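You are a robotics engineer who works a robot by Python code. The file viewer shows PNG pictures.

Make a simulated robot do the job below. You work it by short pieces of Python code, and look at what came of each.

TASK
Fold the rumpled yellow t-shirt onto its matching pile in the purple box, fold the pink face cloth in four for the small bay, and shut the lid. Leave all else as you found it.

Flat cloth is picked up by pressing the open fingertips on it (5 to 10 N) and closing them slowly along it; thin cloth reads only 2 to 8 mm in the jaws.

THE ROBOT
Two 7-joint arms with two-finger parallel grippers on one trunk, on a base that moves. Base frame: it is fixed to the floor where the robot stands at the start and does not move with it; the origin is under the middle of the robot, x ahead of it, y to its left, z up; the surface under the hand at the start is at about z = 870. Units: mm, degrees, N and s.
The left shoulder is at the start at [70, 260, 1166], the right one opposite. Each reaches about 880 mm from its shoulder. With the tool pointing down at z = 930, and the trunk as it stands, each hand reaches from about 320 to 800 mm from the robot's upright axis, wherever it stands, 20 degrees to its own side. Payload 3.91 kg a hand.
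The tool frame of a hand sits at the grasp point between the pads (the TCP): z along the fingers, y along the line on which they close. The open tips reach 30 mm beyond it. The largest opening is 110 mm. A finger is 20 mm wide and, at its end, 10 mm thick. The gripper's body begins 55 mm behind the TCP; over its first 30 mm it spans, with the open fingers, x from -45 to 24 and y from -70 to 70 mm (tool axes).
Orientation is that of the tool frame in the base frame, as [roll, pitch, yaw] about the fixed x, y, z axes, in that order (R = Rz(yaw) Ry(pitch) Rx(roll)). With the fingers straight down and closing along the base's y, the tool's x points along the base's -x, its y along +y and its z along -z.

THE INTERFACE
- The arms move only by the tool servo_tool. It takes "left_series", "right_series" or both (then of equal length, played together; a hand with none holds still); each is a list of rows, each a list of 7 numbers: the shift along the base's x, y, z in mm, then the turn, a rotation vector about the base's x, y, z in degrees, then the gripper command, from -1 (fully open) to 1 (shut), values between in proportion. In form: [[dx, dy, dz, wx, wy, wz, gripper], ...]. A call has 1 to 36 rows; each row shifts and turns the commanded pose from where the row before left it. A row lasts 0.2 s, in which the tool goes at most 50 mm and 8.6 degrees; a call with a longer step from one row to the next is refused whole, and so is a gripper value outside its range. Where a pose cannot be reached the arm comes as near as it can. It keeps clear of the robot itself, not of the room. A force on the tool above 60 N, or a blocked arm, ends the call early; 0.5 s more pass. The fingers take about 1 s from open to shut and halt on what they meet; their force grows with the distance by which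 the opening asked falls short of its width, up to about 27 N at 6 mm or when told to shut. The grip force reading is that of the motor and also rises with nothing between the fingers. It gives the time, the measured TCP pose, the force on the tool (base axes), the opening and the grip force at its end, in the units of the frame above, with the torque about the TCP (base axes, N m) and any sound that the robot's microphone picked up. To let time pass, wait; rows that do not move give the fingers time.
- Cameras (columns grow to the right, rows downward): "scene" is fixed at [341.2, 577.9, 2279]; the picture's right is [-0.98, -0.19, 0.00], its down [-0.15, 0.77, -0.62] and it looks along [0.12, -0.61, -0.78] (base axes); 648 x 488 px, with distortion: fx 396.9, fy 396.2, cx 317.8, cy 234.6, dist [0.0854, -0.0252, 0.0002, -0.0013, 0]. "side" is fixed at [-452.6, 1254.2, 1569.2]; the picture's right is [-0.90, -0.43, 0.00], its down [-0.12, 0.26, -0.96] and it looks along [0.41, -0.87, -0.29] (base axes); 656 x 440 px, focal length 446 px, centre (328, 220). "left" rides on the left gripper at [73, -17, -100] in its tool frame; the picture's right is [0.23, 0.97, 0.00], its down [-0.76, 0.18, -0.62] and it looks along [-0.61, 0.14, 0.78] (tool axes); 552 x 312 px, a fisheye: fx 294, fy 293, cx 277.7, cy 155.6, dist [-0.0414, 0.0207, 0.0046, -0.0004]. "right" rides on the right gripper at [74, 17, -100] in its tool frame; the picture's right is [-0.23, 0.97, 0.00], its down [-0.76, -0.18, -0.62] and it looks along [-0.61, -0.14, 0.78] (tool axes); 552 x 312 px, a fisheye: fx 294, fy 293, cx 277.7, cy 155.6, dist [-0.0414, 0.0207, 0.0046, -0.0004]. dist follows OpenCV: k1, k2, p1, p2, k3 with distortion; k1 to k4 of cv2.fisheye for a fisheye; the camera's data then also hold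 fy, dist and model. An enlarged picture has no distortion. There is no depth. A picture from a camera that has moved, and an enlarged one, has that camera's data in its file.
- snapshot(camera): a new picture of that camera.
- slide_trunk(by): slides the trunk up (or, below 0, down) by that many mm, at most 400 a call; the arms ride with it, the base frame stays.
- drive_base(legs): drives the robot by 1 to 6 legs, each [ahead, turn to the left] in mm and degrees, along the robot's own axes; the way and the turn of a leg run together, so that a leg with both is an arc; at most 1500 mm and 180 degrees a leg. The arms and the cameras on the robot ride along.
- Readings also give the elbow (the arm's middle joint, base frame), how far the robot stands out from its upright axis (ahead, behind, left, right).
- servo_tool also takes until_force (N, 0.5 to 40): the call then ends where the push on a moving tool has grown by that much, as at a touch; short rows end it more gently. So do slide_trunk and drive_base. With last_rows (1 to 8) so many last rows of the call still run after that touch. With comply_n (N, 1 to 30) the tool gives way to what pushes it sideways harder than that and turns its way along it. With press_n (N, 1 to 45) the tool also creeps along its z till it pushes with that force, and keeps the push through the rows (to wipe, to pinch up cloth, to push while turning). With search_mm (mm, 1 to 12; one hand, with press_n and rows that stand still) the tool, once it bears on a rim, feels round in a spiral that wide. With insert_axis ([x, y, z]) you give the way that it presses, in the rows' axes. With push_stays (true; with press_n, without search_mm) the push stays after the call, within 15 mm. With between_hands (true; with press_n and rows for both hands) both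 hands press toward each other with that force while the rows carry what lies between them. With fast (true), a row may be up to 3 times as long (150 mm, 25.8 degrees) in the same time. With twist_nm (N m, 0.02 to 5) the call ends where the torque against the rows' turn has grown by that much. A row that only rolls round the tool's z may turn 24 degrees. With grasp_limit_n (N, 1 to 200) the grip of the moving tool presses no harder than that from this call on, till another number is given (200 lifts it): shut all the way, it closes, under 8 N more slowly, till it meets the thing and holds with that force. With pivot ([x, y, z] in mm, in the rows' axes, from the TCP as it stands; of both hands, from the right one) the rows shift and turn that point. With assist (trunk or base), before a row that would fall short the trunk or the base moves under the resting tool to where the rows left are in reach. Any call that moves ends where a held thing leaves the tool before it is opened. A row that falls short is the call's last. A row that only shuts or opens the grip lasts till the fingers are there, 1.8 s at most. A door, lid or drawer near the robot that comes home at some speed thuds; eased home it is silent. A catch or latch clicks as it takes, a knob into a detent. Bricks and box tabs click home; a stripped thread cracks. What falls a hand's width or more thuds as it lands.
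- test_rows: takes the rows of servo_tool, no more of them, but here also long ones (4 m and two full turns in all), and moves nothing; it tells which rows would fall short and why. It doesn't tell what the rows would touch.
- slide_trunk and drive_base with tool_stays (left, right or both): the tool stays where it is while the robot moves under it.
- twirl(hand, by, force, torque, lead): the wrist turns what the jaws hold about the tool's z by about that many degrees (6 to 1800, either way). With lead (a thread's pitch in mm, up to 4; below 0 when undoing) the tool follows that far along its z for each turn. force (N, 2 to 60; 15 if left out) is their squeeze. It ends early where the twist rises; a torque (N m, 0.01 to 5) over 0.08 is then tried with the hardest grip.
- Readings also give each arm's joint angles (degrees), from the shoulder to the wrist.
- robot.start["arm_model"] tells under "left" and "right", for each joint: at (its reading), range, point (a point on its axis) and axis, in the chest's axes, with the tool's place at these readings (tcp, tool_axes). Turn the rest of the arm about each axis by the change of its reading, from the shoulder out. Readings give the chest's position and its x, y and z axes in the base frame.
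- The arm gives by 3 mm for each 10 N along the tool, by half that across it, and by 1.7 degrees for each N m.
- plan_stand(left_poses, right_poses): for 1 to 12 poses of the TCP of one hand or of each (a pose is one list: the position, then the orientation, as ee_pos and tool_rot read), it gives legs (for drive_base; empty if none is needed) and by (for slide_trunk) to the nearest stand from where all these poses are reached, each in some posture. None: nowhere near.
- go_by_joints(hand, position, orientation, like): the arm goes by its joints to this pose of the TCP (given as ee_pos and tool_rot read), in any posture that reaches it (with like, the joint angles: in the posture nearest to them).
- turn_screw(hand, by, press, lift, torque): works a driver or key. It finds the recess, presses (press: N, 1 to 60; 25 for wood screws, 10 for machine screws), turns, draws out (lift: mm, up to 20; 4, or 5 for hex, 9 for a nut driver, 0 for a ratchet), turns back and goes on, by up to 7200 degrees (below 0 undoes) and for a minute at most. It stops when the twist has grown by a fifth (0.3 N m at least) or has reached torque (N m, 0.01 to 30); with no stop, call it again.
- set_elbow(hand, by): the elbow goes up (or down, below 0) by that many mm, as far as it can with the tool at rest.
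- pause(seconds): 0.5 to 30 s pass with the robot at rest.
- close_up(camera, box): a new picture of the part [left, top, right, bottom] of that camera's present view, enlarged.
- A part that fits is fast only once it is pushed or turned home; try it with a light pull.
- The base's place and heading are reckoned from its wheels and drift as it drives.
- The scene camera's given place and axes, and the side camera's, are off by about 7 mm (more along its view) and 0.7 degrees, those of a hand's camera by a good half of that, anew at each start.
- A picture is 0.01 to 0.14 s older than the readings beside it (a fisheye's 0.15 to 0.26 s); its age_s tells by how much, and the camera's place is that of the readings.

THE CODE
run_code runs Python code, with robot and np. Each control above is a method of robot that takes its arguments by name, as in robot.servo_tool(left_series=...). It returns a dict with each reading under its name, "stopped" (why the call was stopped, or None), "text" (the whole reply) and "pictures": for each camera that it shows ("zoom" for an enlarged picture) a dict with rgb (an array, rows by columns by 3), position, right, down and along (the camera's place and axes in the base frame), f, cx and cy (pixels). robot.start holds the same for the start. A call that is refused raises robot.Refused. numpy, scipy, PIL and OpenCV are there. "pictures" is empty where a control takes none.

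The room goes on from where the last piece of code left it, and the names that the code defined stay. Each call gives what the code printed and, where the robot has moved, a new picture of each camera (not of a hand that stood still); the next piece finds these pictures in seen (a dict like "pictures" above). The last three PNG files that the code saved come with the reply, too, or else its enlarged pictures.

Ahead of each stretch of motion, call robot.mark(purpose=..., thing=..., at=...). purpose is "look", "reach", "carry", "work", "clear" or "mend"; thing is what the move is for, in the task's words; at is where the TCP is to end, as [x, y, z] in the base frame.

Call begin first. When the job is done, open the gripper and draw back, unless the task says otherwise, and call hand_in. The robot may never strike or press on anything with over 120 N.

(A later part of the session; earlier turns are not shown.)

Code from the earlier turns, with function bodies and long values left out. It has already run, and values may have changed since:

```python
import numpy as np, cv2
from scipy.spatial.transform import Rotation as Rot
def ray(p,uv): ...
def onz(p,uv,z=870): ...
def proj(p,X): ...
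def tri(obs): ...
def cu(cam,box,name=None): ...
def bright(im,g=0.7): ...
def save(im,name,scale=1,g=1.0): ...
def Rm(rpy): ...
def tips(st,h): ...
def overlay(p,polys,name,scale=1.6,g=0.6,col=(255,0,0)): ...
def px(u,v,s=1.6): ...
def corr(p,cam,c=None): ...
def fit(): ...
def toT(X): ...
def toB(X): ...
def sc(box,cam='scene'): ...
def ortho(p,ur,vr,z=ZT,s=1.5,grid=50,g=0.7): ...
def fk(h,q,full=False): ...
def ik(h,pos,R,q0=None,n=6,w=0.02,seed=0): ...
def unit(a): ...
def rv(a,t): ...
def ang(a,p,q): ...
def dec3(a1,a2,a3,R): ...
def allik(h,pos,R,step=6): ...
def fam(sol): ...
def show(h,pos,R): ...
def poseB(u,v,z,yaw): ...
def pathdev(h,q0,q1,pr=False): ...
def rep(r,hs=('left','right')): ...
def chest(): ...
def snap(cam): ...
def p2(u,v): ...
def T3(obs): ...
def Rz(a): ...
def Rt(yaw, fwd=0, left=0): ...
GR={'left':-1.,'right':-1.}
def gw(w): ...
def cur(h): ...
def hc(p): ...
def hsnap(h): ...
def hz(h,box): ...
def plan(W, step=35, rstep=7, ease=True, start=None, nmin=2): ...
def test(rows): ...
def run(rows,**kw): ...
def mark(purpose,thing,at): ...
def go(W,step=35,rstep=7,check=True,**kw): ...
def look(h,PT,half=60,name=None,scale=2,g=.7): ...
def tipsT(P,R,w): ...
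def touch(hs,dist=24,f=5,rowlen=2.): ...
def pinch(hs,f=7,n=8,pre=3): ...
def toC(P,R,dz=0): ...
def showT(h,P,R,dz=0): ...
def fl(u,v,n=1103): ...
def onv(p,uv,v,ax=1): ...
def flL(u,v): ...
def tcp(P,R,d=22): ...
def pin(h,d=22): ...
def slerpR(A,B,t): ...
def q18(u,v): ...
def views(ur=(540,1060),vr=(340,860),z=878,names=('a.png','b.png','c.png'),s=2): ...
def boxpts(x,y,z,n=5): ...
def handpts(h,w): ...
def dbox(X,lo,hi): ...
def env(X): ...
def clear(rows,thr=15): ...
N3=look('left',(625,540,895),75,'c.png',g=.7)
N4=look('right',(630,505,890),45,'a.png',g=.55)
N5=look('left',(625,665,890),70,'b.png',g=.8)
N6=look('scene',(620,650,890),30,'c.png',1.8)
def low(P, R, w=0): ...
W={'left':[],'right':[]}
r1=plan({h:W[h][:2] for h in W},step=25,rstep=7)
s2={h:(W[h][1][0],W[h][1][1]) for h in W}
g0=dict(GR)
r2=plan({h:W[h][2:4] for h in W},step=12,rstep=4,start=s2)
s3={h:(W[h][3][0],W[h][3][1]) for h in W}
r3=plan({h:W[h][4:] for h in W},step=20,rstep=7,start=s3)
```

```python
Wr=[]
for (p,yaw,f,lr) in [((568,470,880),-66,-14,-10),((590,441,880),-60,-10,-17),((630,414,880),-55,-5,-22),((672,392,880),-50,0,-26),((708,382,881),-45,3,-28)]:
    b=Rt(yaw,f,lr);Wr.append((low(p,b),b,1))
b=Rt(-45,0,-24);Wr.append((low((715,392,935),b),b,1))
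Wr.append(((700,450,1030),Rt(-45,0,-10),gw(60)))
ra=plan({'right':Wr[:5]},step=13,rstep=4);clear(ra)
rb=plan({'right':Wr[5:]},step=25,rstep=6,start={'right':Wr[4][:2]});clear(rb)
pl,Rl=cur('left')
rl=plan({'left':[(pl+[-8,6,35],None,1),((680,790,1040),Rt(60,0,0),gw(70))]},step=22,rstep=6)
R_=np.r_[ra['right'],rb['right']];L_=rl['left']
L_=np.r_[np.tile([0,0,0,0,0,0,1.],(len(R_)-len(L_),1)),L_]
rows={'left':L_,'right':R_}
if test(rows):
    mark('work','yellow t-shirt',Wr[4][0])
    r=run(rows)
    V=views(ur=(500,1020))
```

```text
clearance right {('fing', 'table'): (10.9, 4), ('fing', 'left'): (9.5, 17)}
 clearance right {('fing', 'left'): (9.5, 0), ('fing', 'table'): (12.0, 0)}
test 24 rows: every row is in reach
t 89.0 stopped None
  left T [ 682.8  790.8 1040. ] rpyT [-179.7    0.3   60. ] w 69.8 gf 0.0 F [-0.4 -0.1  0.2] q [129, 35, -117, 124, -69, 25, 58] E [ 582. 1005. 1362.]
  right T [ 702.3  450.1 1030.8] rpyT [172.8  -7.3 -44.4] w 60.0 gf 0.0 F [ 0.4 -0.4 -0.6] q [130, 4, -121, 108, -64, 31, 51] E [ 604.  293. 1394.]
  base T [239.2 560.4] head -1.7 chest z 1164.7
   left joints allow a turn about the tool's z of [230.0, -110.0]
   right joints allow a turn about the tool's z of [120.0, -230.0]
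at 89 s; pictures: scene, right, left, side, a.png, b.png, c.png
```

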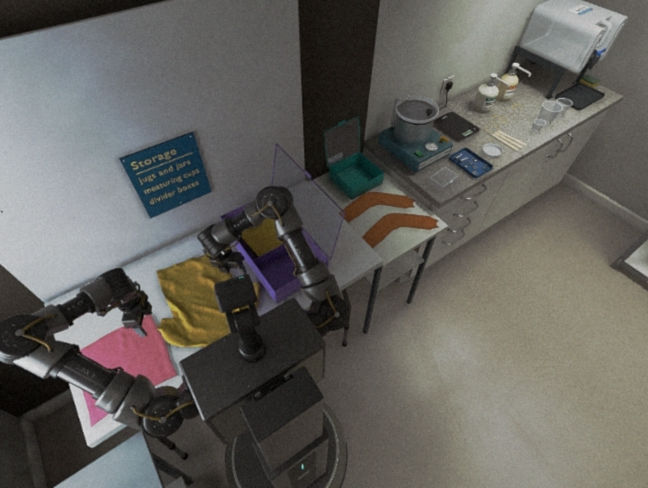

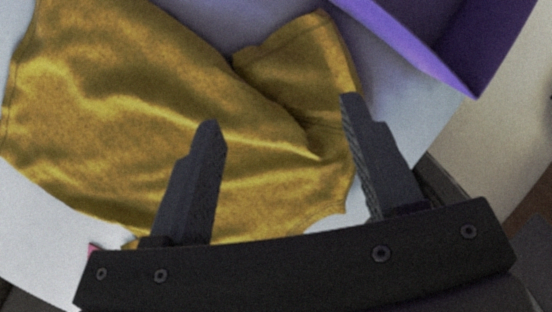

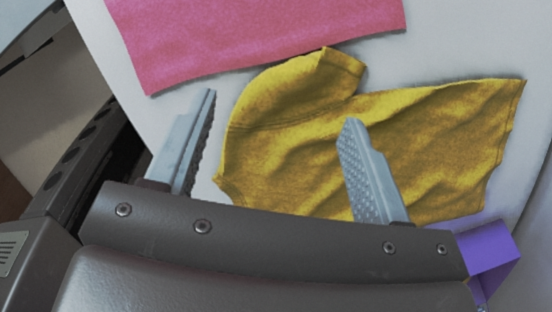

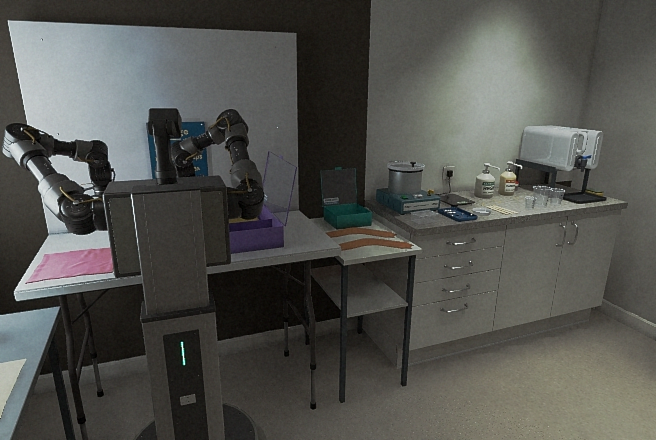

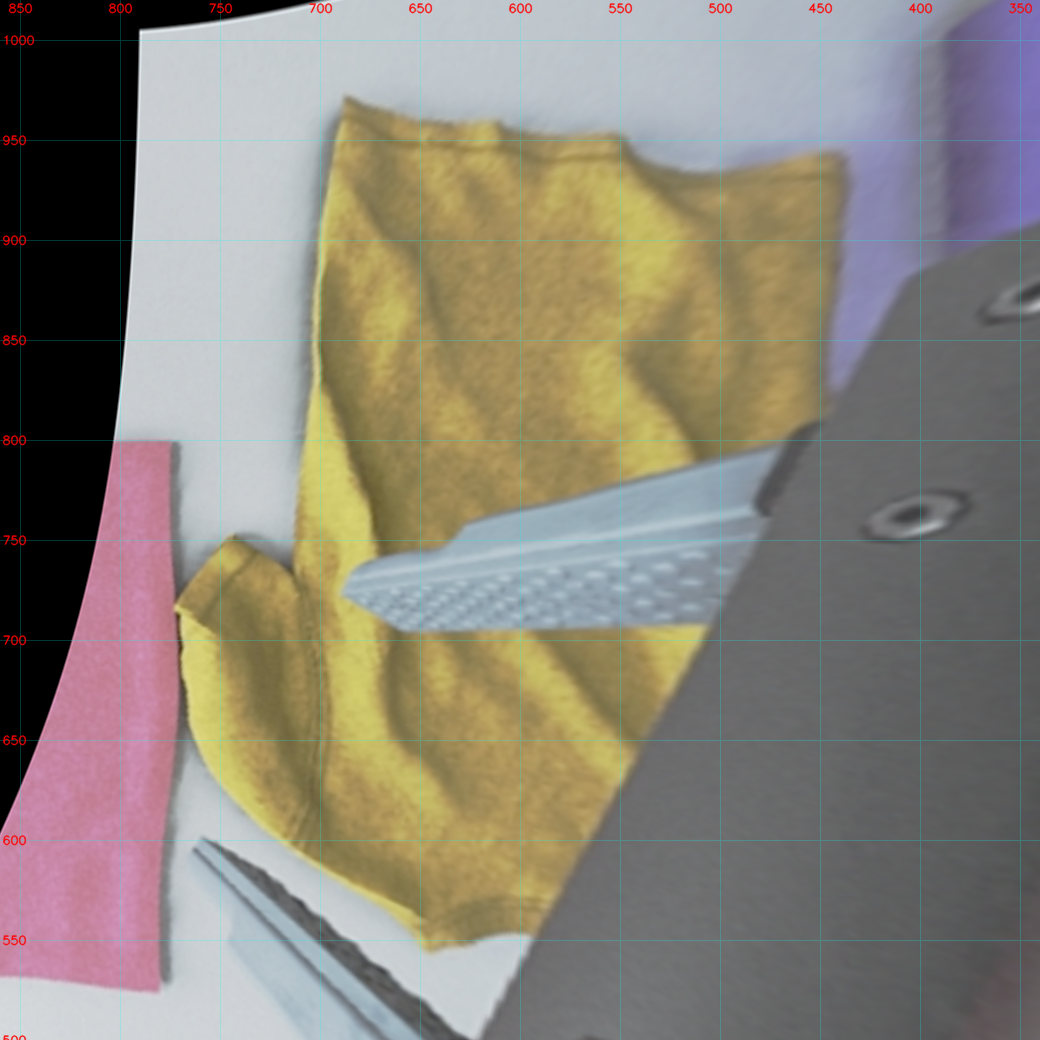

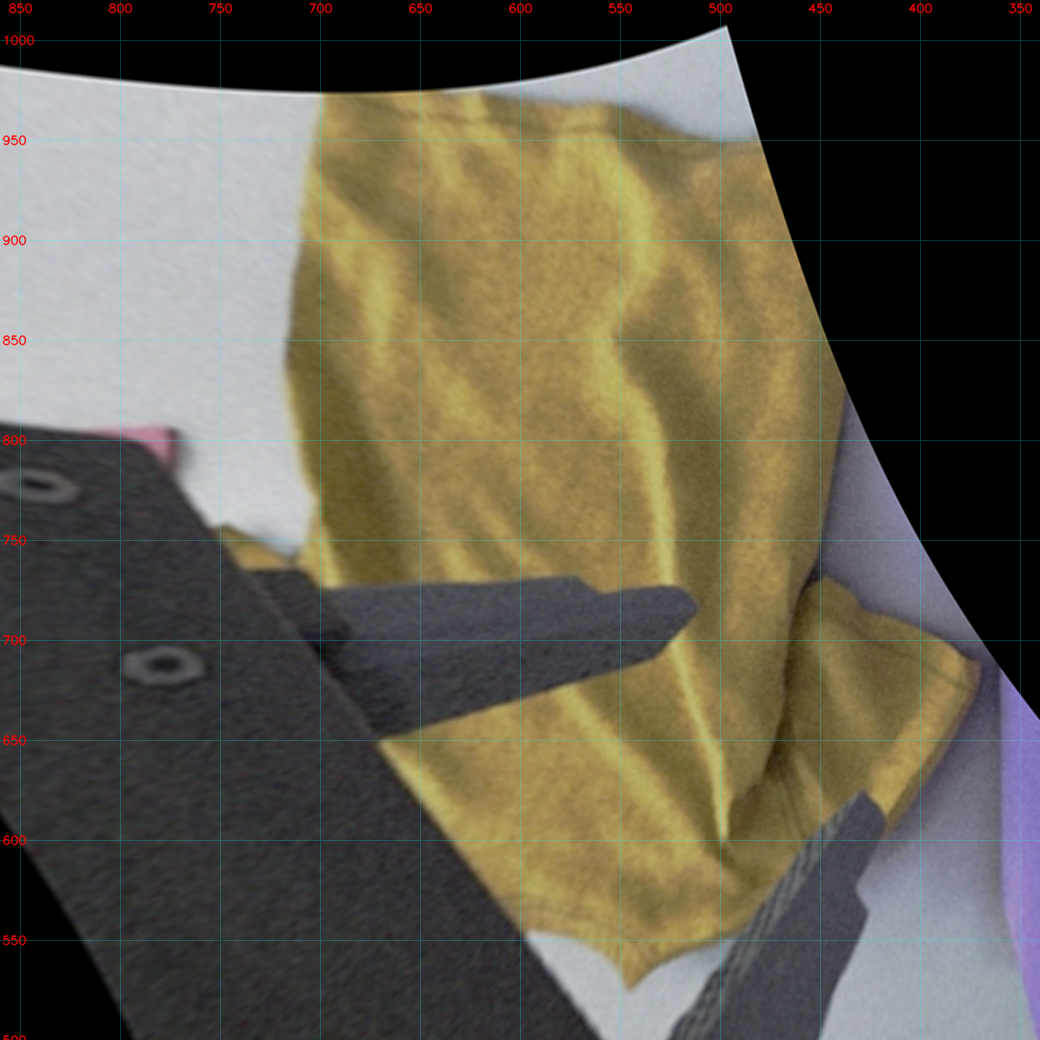

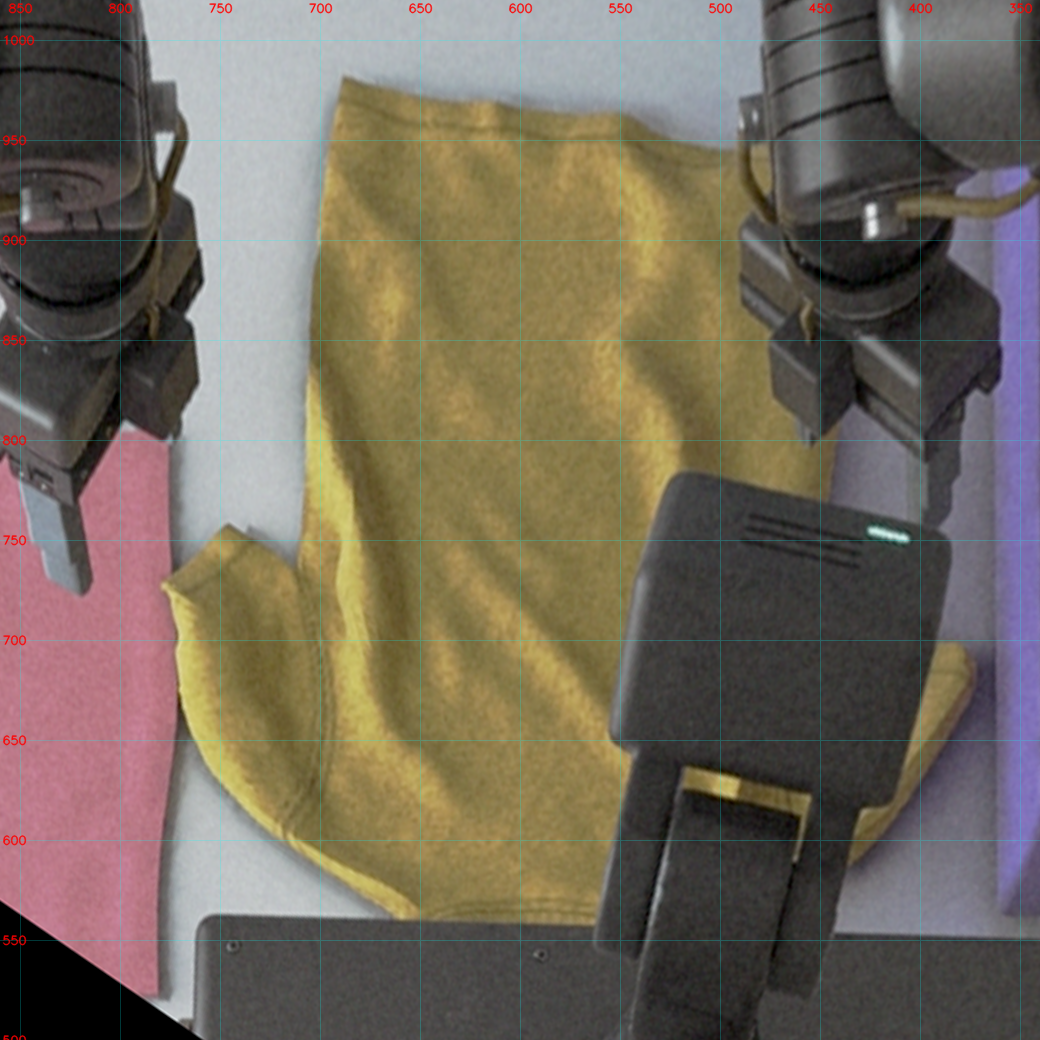

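```python
O1=look('right',(690,425,876),75)
def Rta(yaw,tilt,roll=0):
    # tilt>0: fingers lean toward tool -x (the body moves to +x); roll: about tool x
    return Rm([180,0,yaw])@Rot.from_euler('yx',[-tilt,roll],degrees=True).as_matrix()
Rg=Rta(58,16);print(Rg[:,2]);Pg=low((684,428,876),Rg,36)
overlay(O1,tipsT(Pg,Rg,36),'a.png',2,.55)
save(ortho(O1,(600,780),(350,530),z=875,s=5,grid=20,g=.55),'b.png')
rows=plan({'right':[(Pg+[0,4,60],Rg,gw(36)),(Pg+[0,0,8],Rg,gw(36))]},step=22);clear(rows);test(rows)
```

```text
[-0.1 -0.2 -1. ]
 clearance right {}
test 19 rows: every row is in reach
at 89 s; pictures: scene, side, a.png, b.png
```

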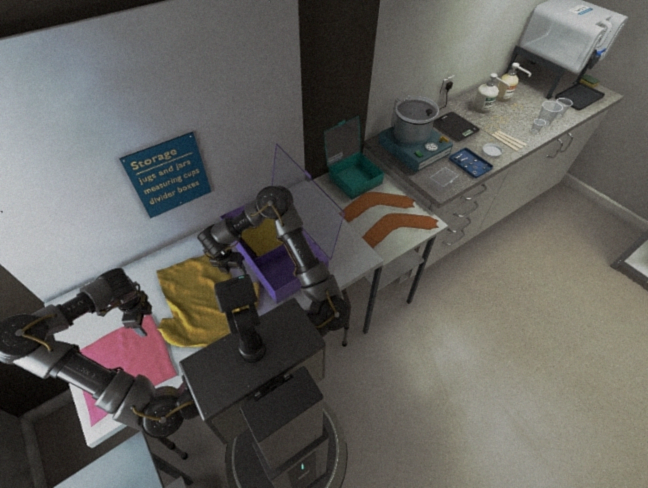

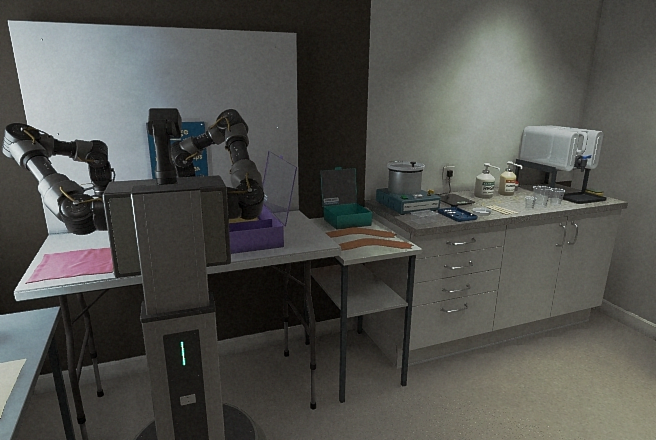

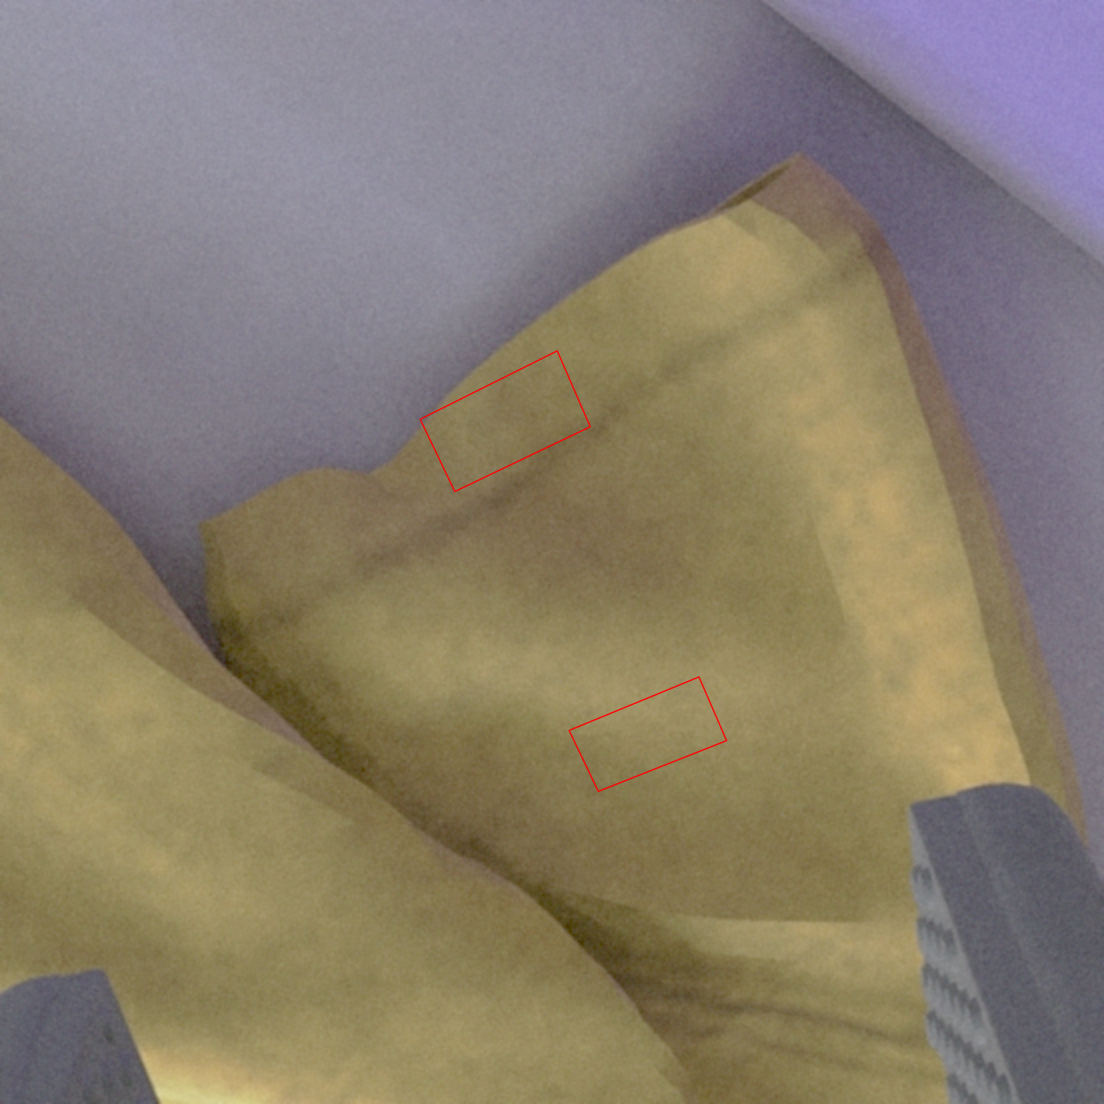

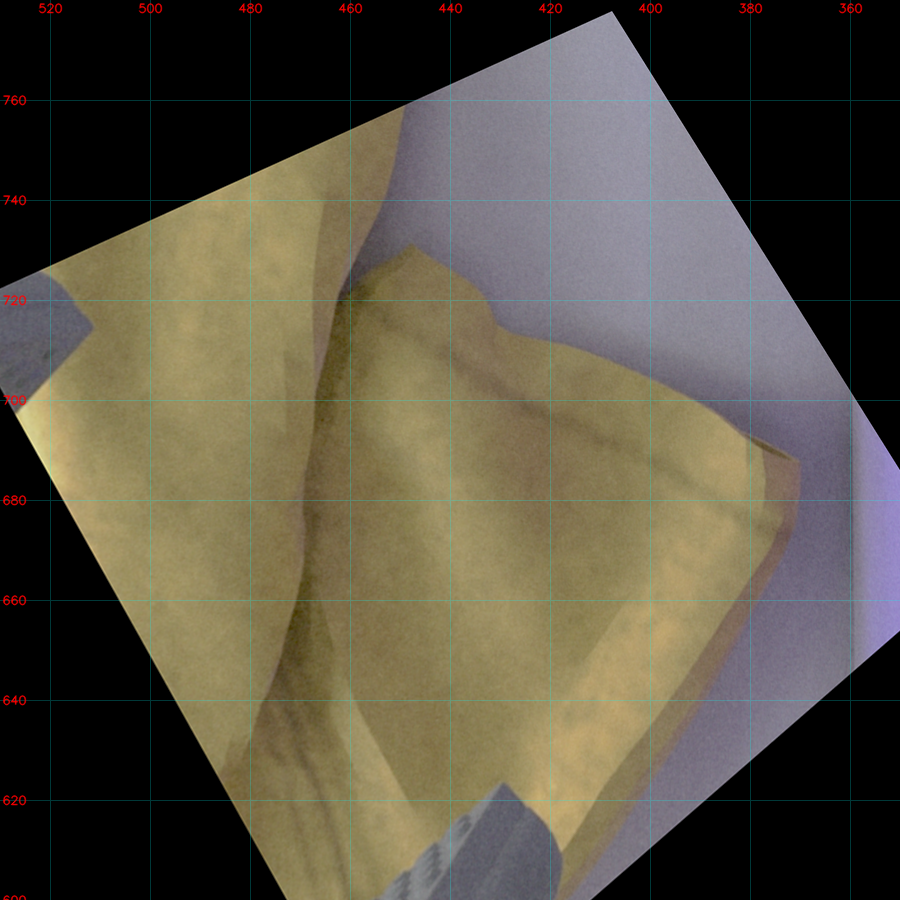

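```python
Rg=Rta(60,14);Pg=low((686,426,876),Rg,36)
rows=plan({'right':[(Pg+[0,6,60],Rta(40,14),gw(36)),(Pg+[0,0,6],Rg,gw(36))]},step=22);clear(rows)
mark('reach','yellow t-shirt',Pg)
r=run(rows)
r=touch(['right'],dist=16,f=4)
mark('work','yellow t-shirt',Pg)
r=pinch(['right'],f=6,n=6,pre=2)
O2=look('right',(686,426,880),70,'a.png',g=.55)
```

```text
clearance right {('fing', 'table'): (13.0, 17), ('body', 'left'): (14.7, 17)}
t 92.8 stopped None
  right T [692.1 432.3 912.5] rpyT [-179.8   14.2   59.7] w 35.0 gf 0.0 F [ 0.1 -0.1 -0.6] q [116, 2, -129, 106, -59, 24, -54] E [ 650.  304. 1313.]
  base T [239.2 560.4] head -1.7 chest z 1165.4
   right joints allow a turn about the tool's z of [230.0, -120.0]
t 94.8 stopped stopped in row 7 (right hand): the force on the tool changed by as much as was asked; the commanded pose now lies on the row's line, as far along as the tool got
  right T [692.  432.2 903.8] rpyT [-179.8   14.1   59.6] w 35.0 gf 0.0 F [ 0.4 -0.6  1.1] q [114, 2, -128, 105, -61, 23, -55] E [ 655.  302. 1302.]
  base T [239.2 560.4] head -1.7 chest z 1165.2
   right joints allow a turn about the tool's z of [230.0, -120.0]
   stopped in row 7 (right hand) the force on the tool changed by as much as was asked; the commanded pose now lies on the row's line, as far along as the tool got
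t 97.5 stopped None
  right T [690.9 432.2 903.3] rpyT [179.7  13.8  59.9] w 3.4 gf 27.3 F [1.  0.1 7.9] q [114, 2, -128, 106, -61, 22, -54] E [ 655.  301. 1302.]
  base T [239.2 560.4] head -1.7 chest z 1165.3
   left_mean force [-0.31, 0.02, 0.54]
   right_mean force [0.23, -0.61, 5.52]
   right joints allow a turn about the tool's z of [230.0, -120.0]
at 98 s; pictures: scene, right, side, a.png
```

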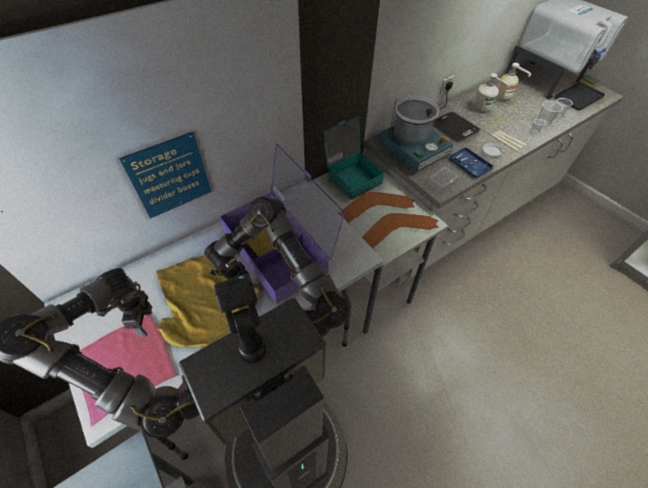

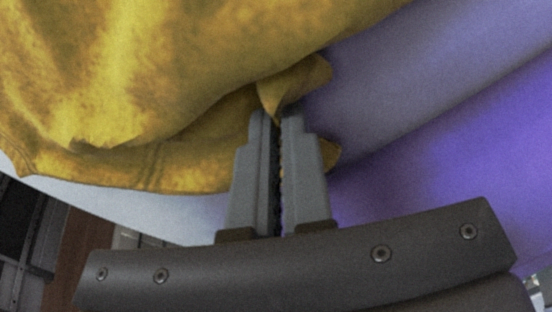

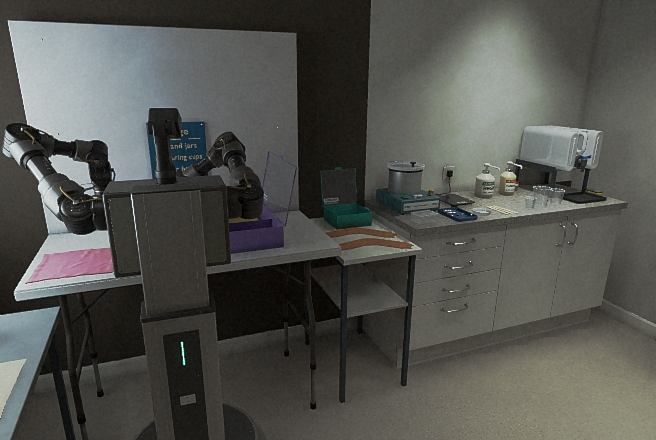

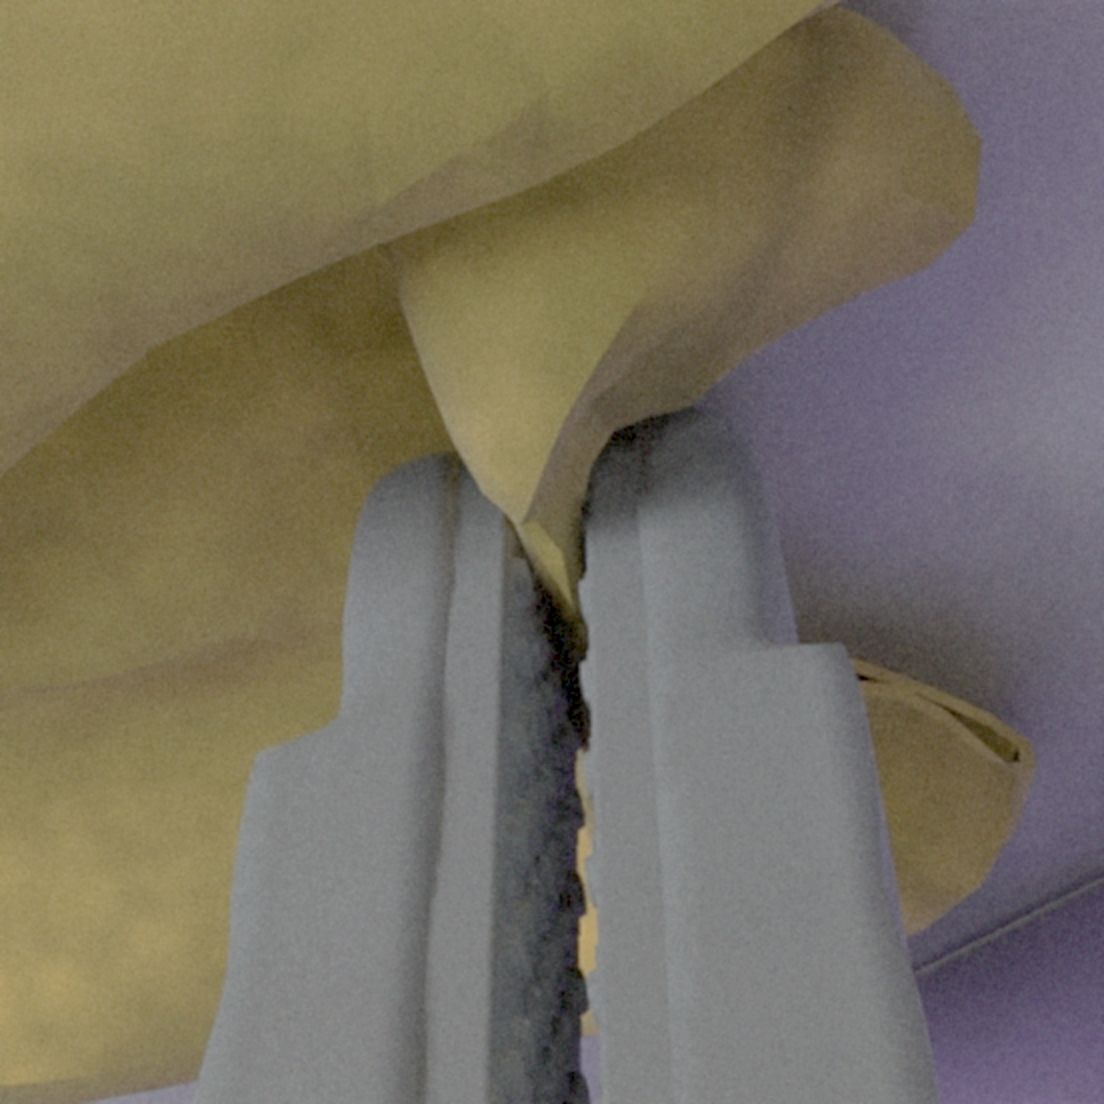

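```python
Wr=[]
for p,yaw,lr in [((683,428,912),45,-12),((679,462,958),20,-10),((680,518,970),-10,-8),((683,568,935),-38,-8),((685,594,897),-55,-8)]:
    b=Rt(yaw,0,lr);Wr.append((tcp(p,b,30),b,1))
rows=plan({'right':Wr},step=15,rstep=6);clear(rows)
if test(rows):
    mark('work','yellow t-shirt',Wr[-1][0])
    r=run(rows)
    V=views(ur=(500,1020))
```

```text
clearance right {('fing', 'table'): (2.7, 0), ('body', 'left'): (10.9, 0)}
test 22 rows: every row is in reach
t 102.4 stopped None
  right T [687.5 597.9 924. ] rpyT [175.7  -6.2 -54.7] w 3.4 gf 26.3 F [ 0.6 -0.1  0.2] q [109, -14, -111, 90, -72, 20, 65] E [ 647.  410. 1272.]
  base T [239.2 560.4] head -1.7 chest z 1164.9
   right joints allow a turn about the tool's z of [110.0, -140.0]
at 103 s; pictures: scene, right, side, a.png, b.png, c.png
```

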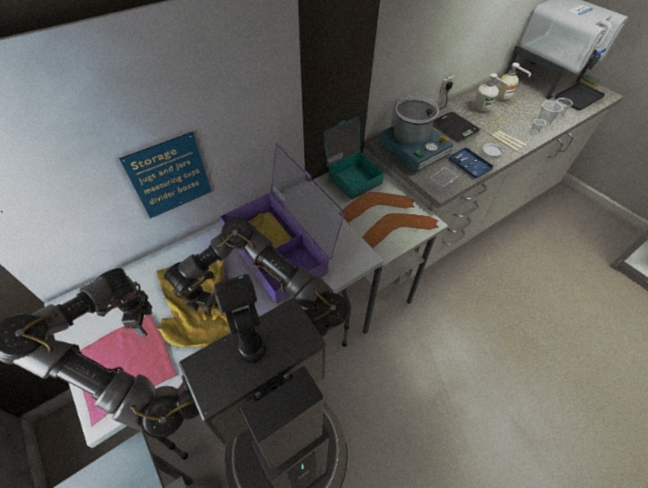

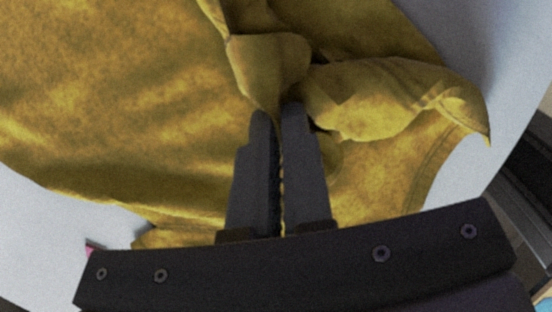

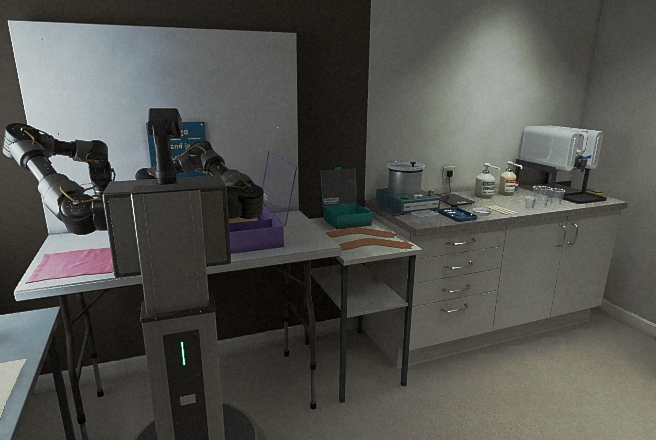

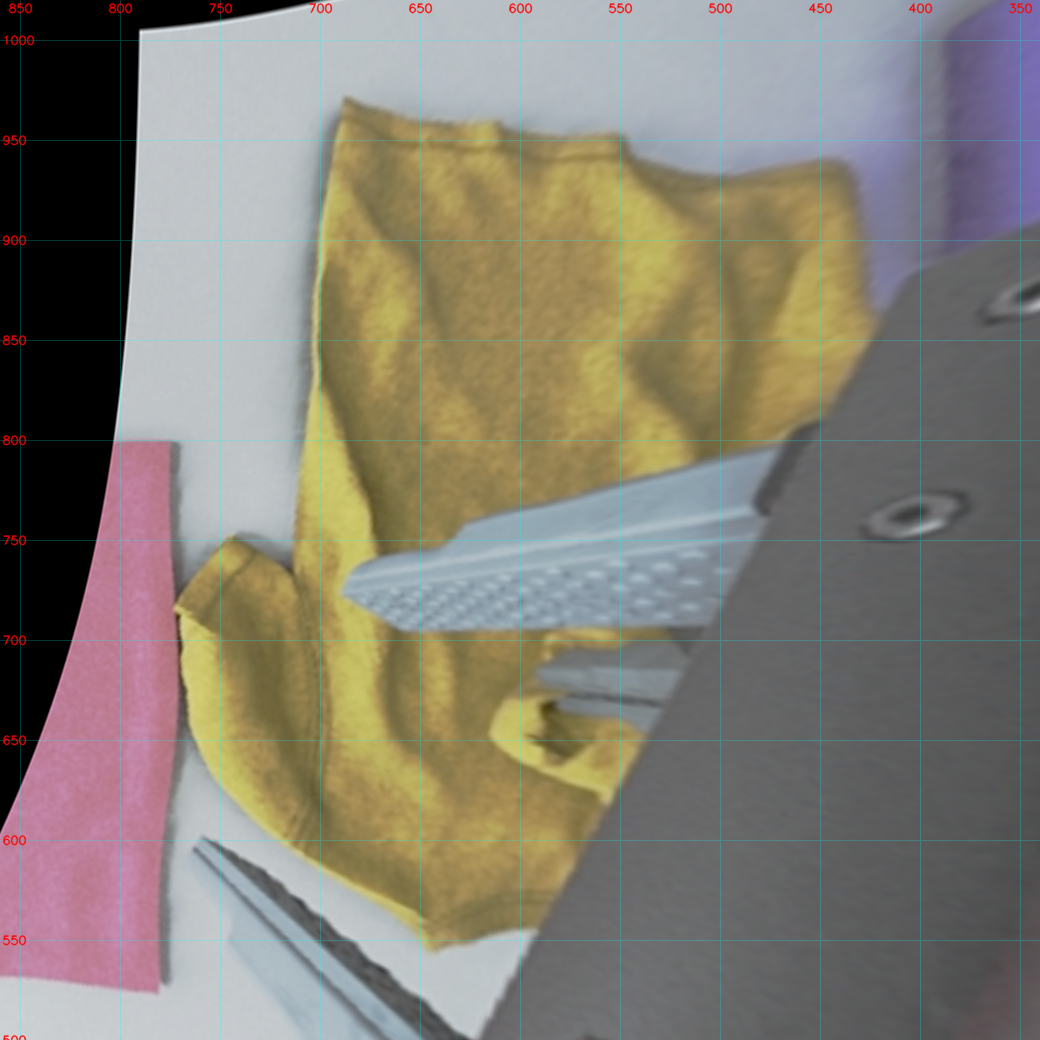

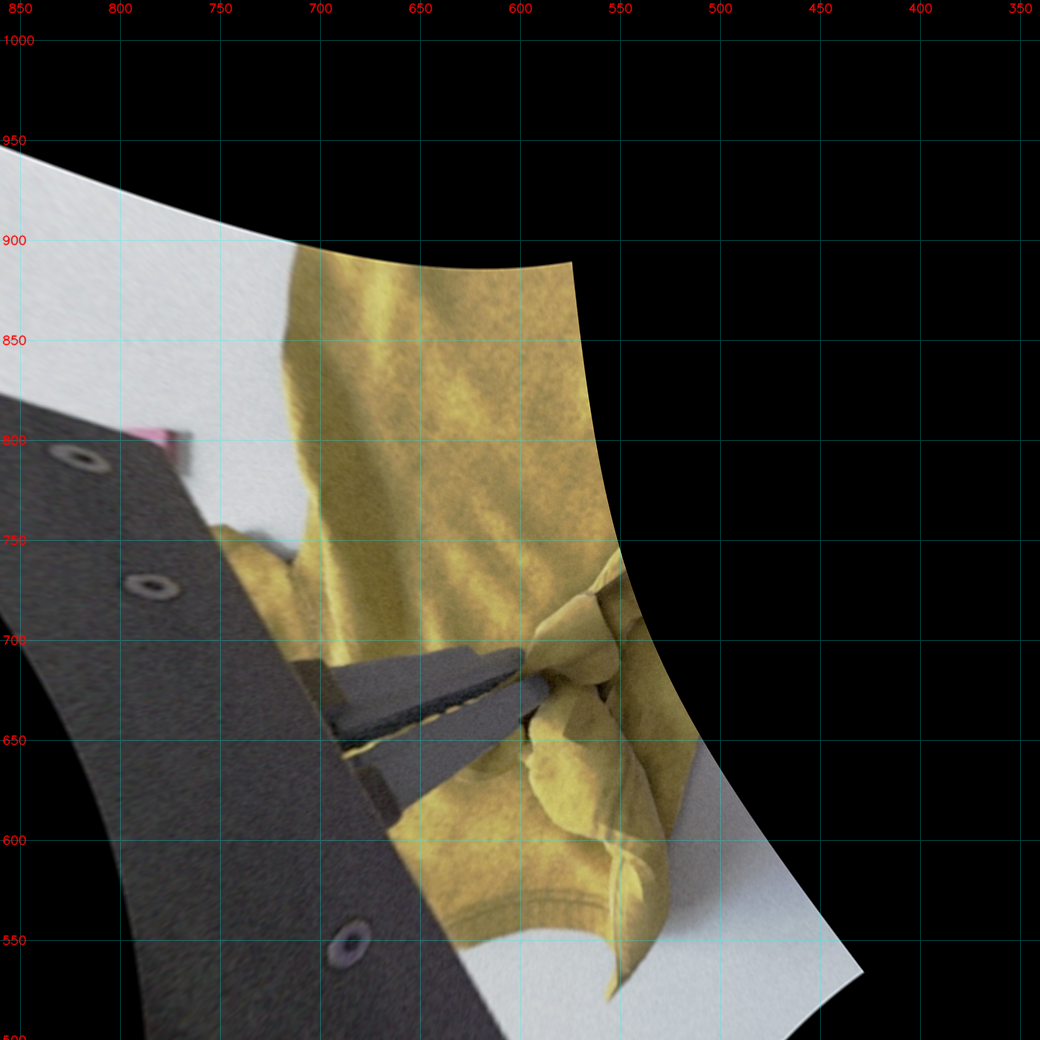

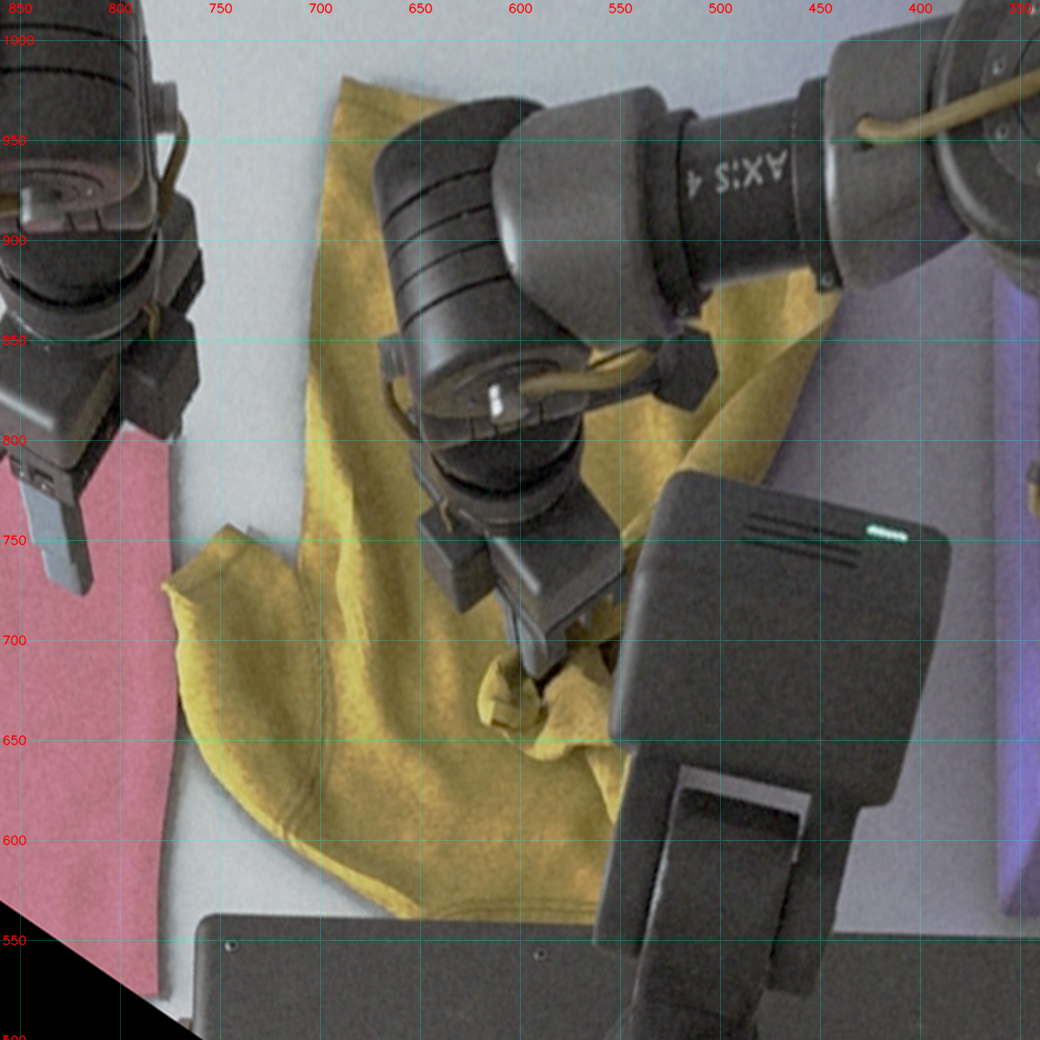

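```python
O3=hz('right',[190,0,500,200]);save(O3['rgb'],'a.png',2,.55)
O4=look('left',(655,590,885),55,'b.png',g=.8)
O5=look('scene',(660,590,885),22,'c.png',1.8)
```

```text
at 103 s; pictures: a.png, b.png, c.png
```

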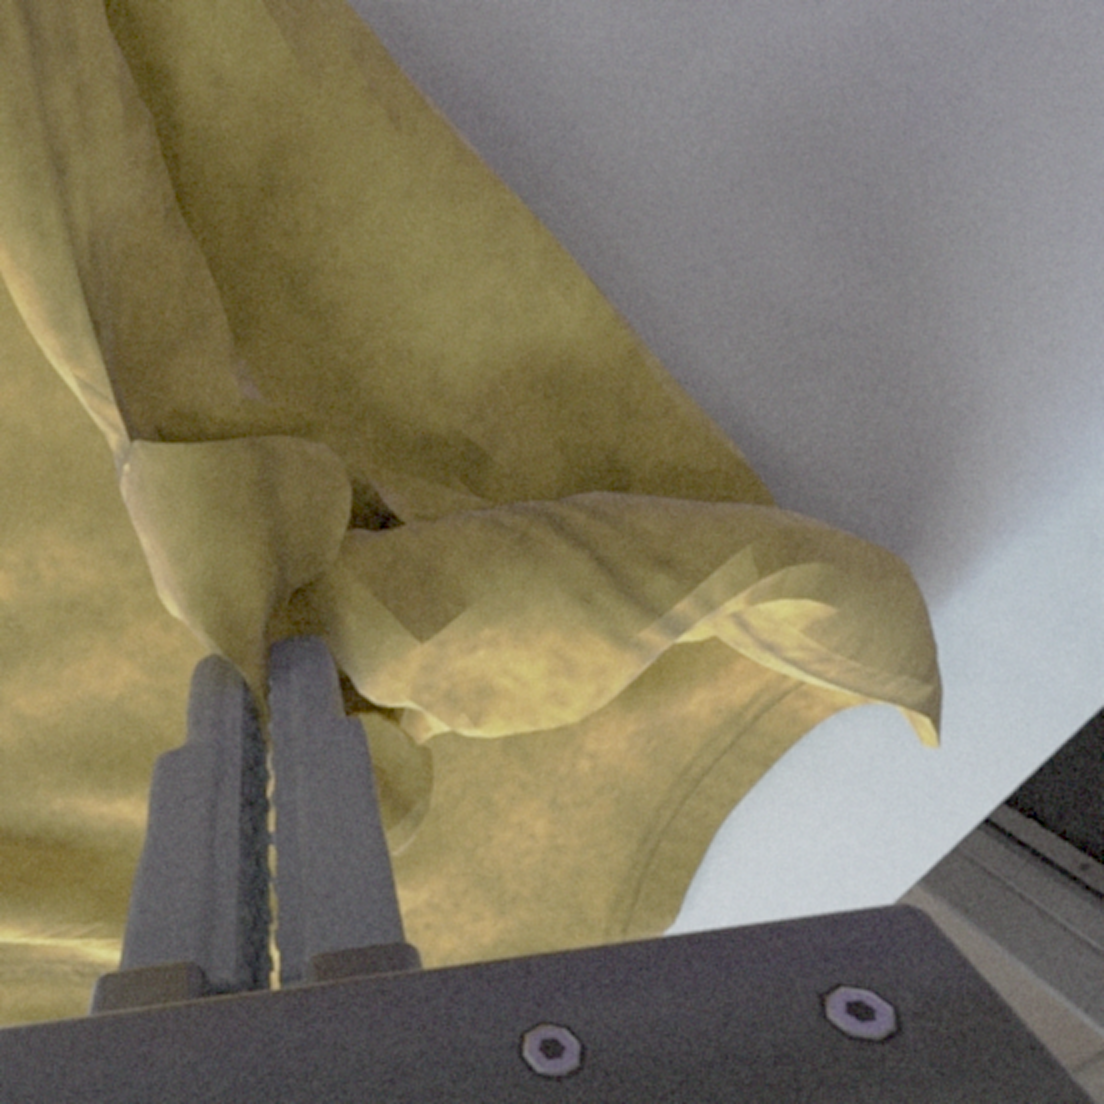

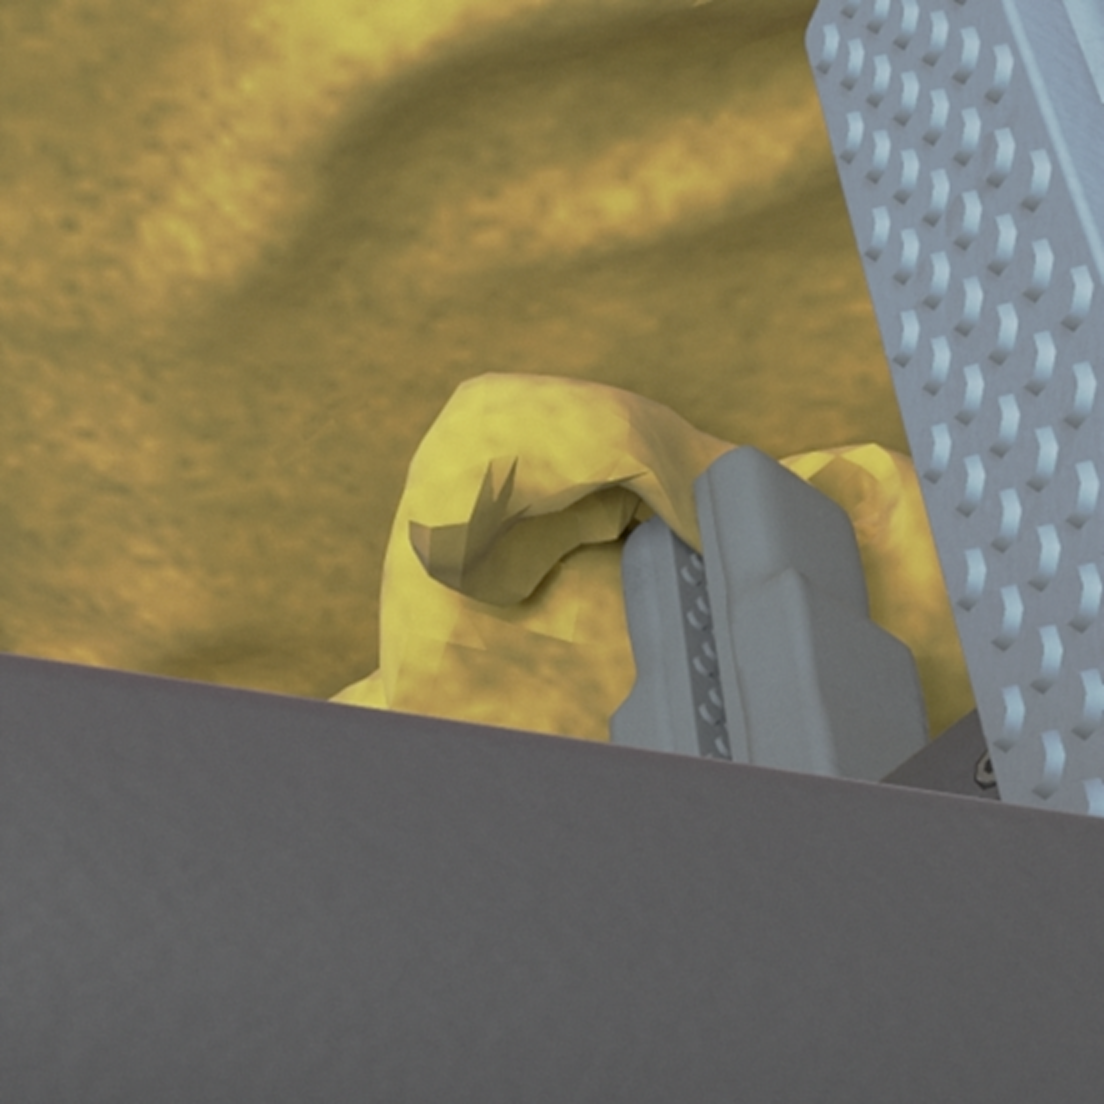

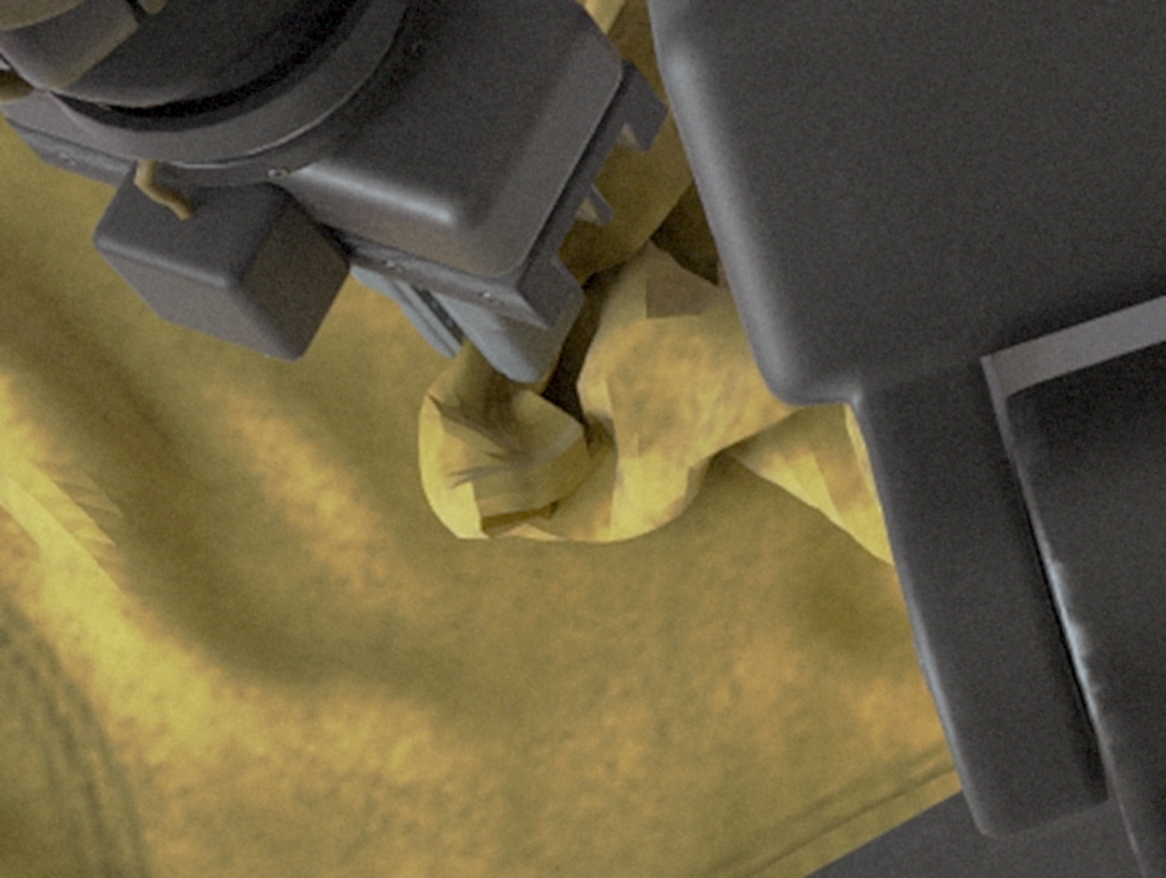

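```python
b=Rt(-50,0,-8)
Wr=[(tcp((678,586,888),b,30),b,gw(18)),(tcp((678,592,884),b,30),b,gw(30)),(tcp((686,635,883),b,30),Rt(-45,0,-3),gw(30)),(tcp((694,655,888),b,30),Rt(-45,0,0),gw(30)),((705,650,960),Rt(-50,0,3),gw(40))]
ra=plan({'right':Wr},step=10,rstep=5);clear(ra,8)
g0=dict(GR);GR['right']=gw(40)
rb=plan({'right':[((740,540,1040),Rt(-65,0,0),gw(70)),((770,440,1070),Rt(-80,0,0),gw(100))]},step=30,rstep=6,start={'right':Wr[-1][:2]});GR.update(g0)
rows={'right':np.r_[ra['right'],rb['right']]}
if test(rows):
    mark('clear','yellow t-shirt',(770,440,1070))
    r=run(rows)
    V=views(ur=(500,1020))
```

```text
clearance right {}
test 25 rows: every row is in reach
t 108.3 stopped None
  right T [ 772.9  439.6 1070.4] rpyT [180.    0.1 -80.1] w 100.3 gf 0.1 F [ 0.2  0.2 -0.2] q [124, 11, -114, 91, -72, 33, 67] E [ 617.  249. 1368.]
  base T [239.2 560.4] head -1.7 chest z 1165.4
   right joints allow a turn about the tool's z of [100.0, -250.0]
at 108 s; pictures: scene, right, side, a.png, b.png, c.png
```

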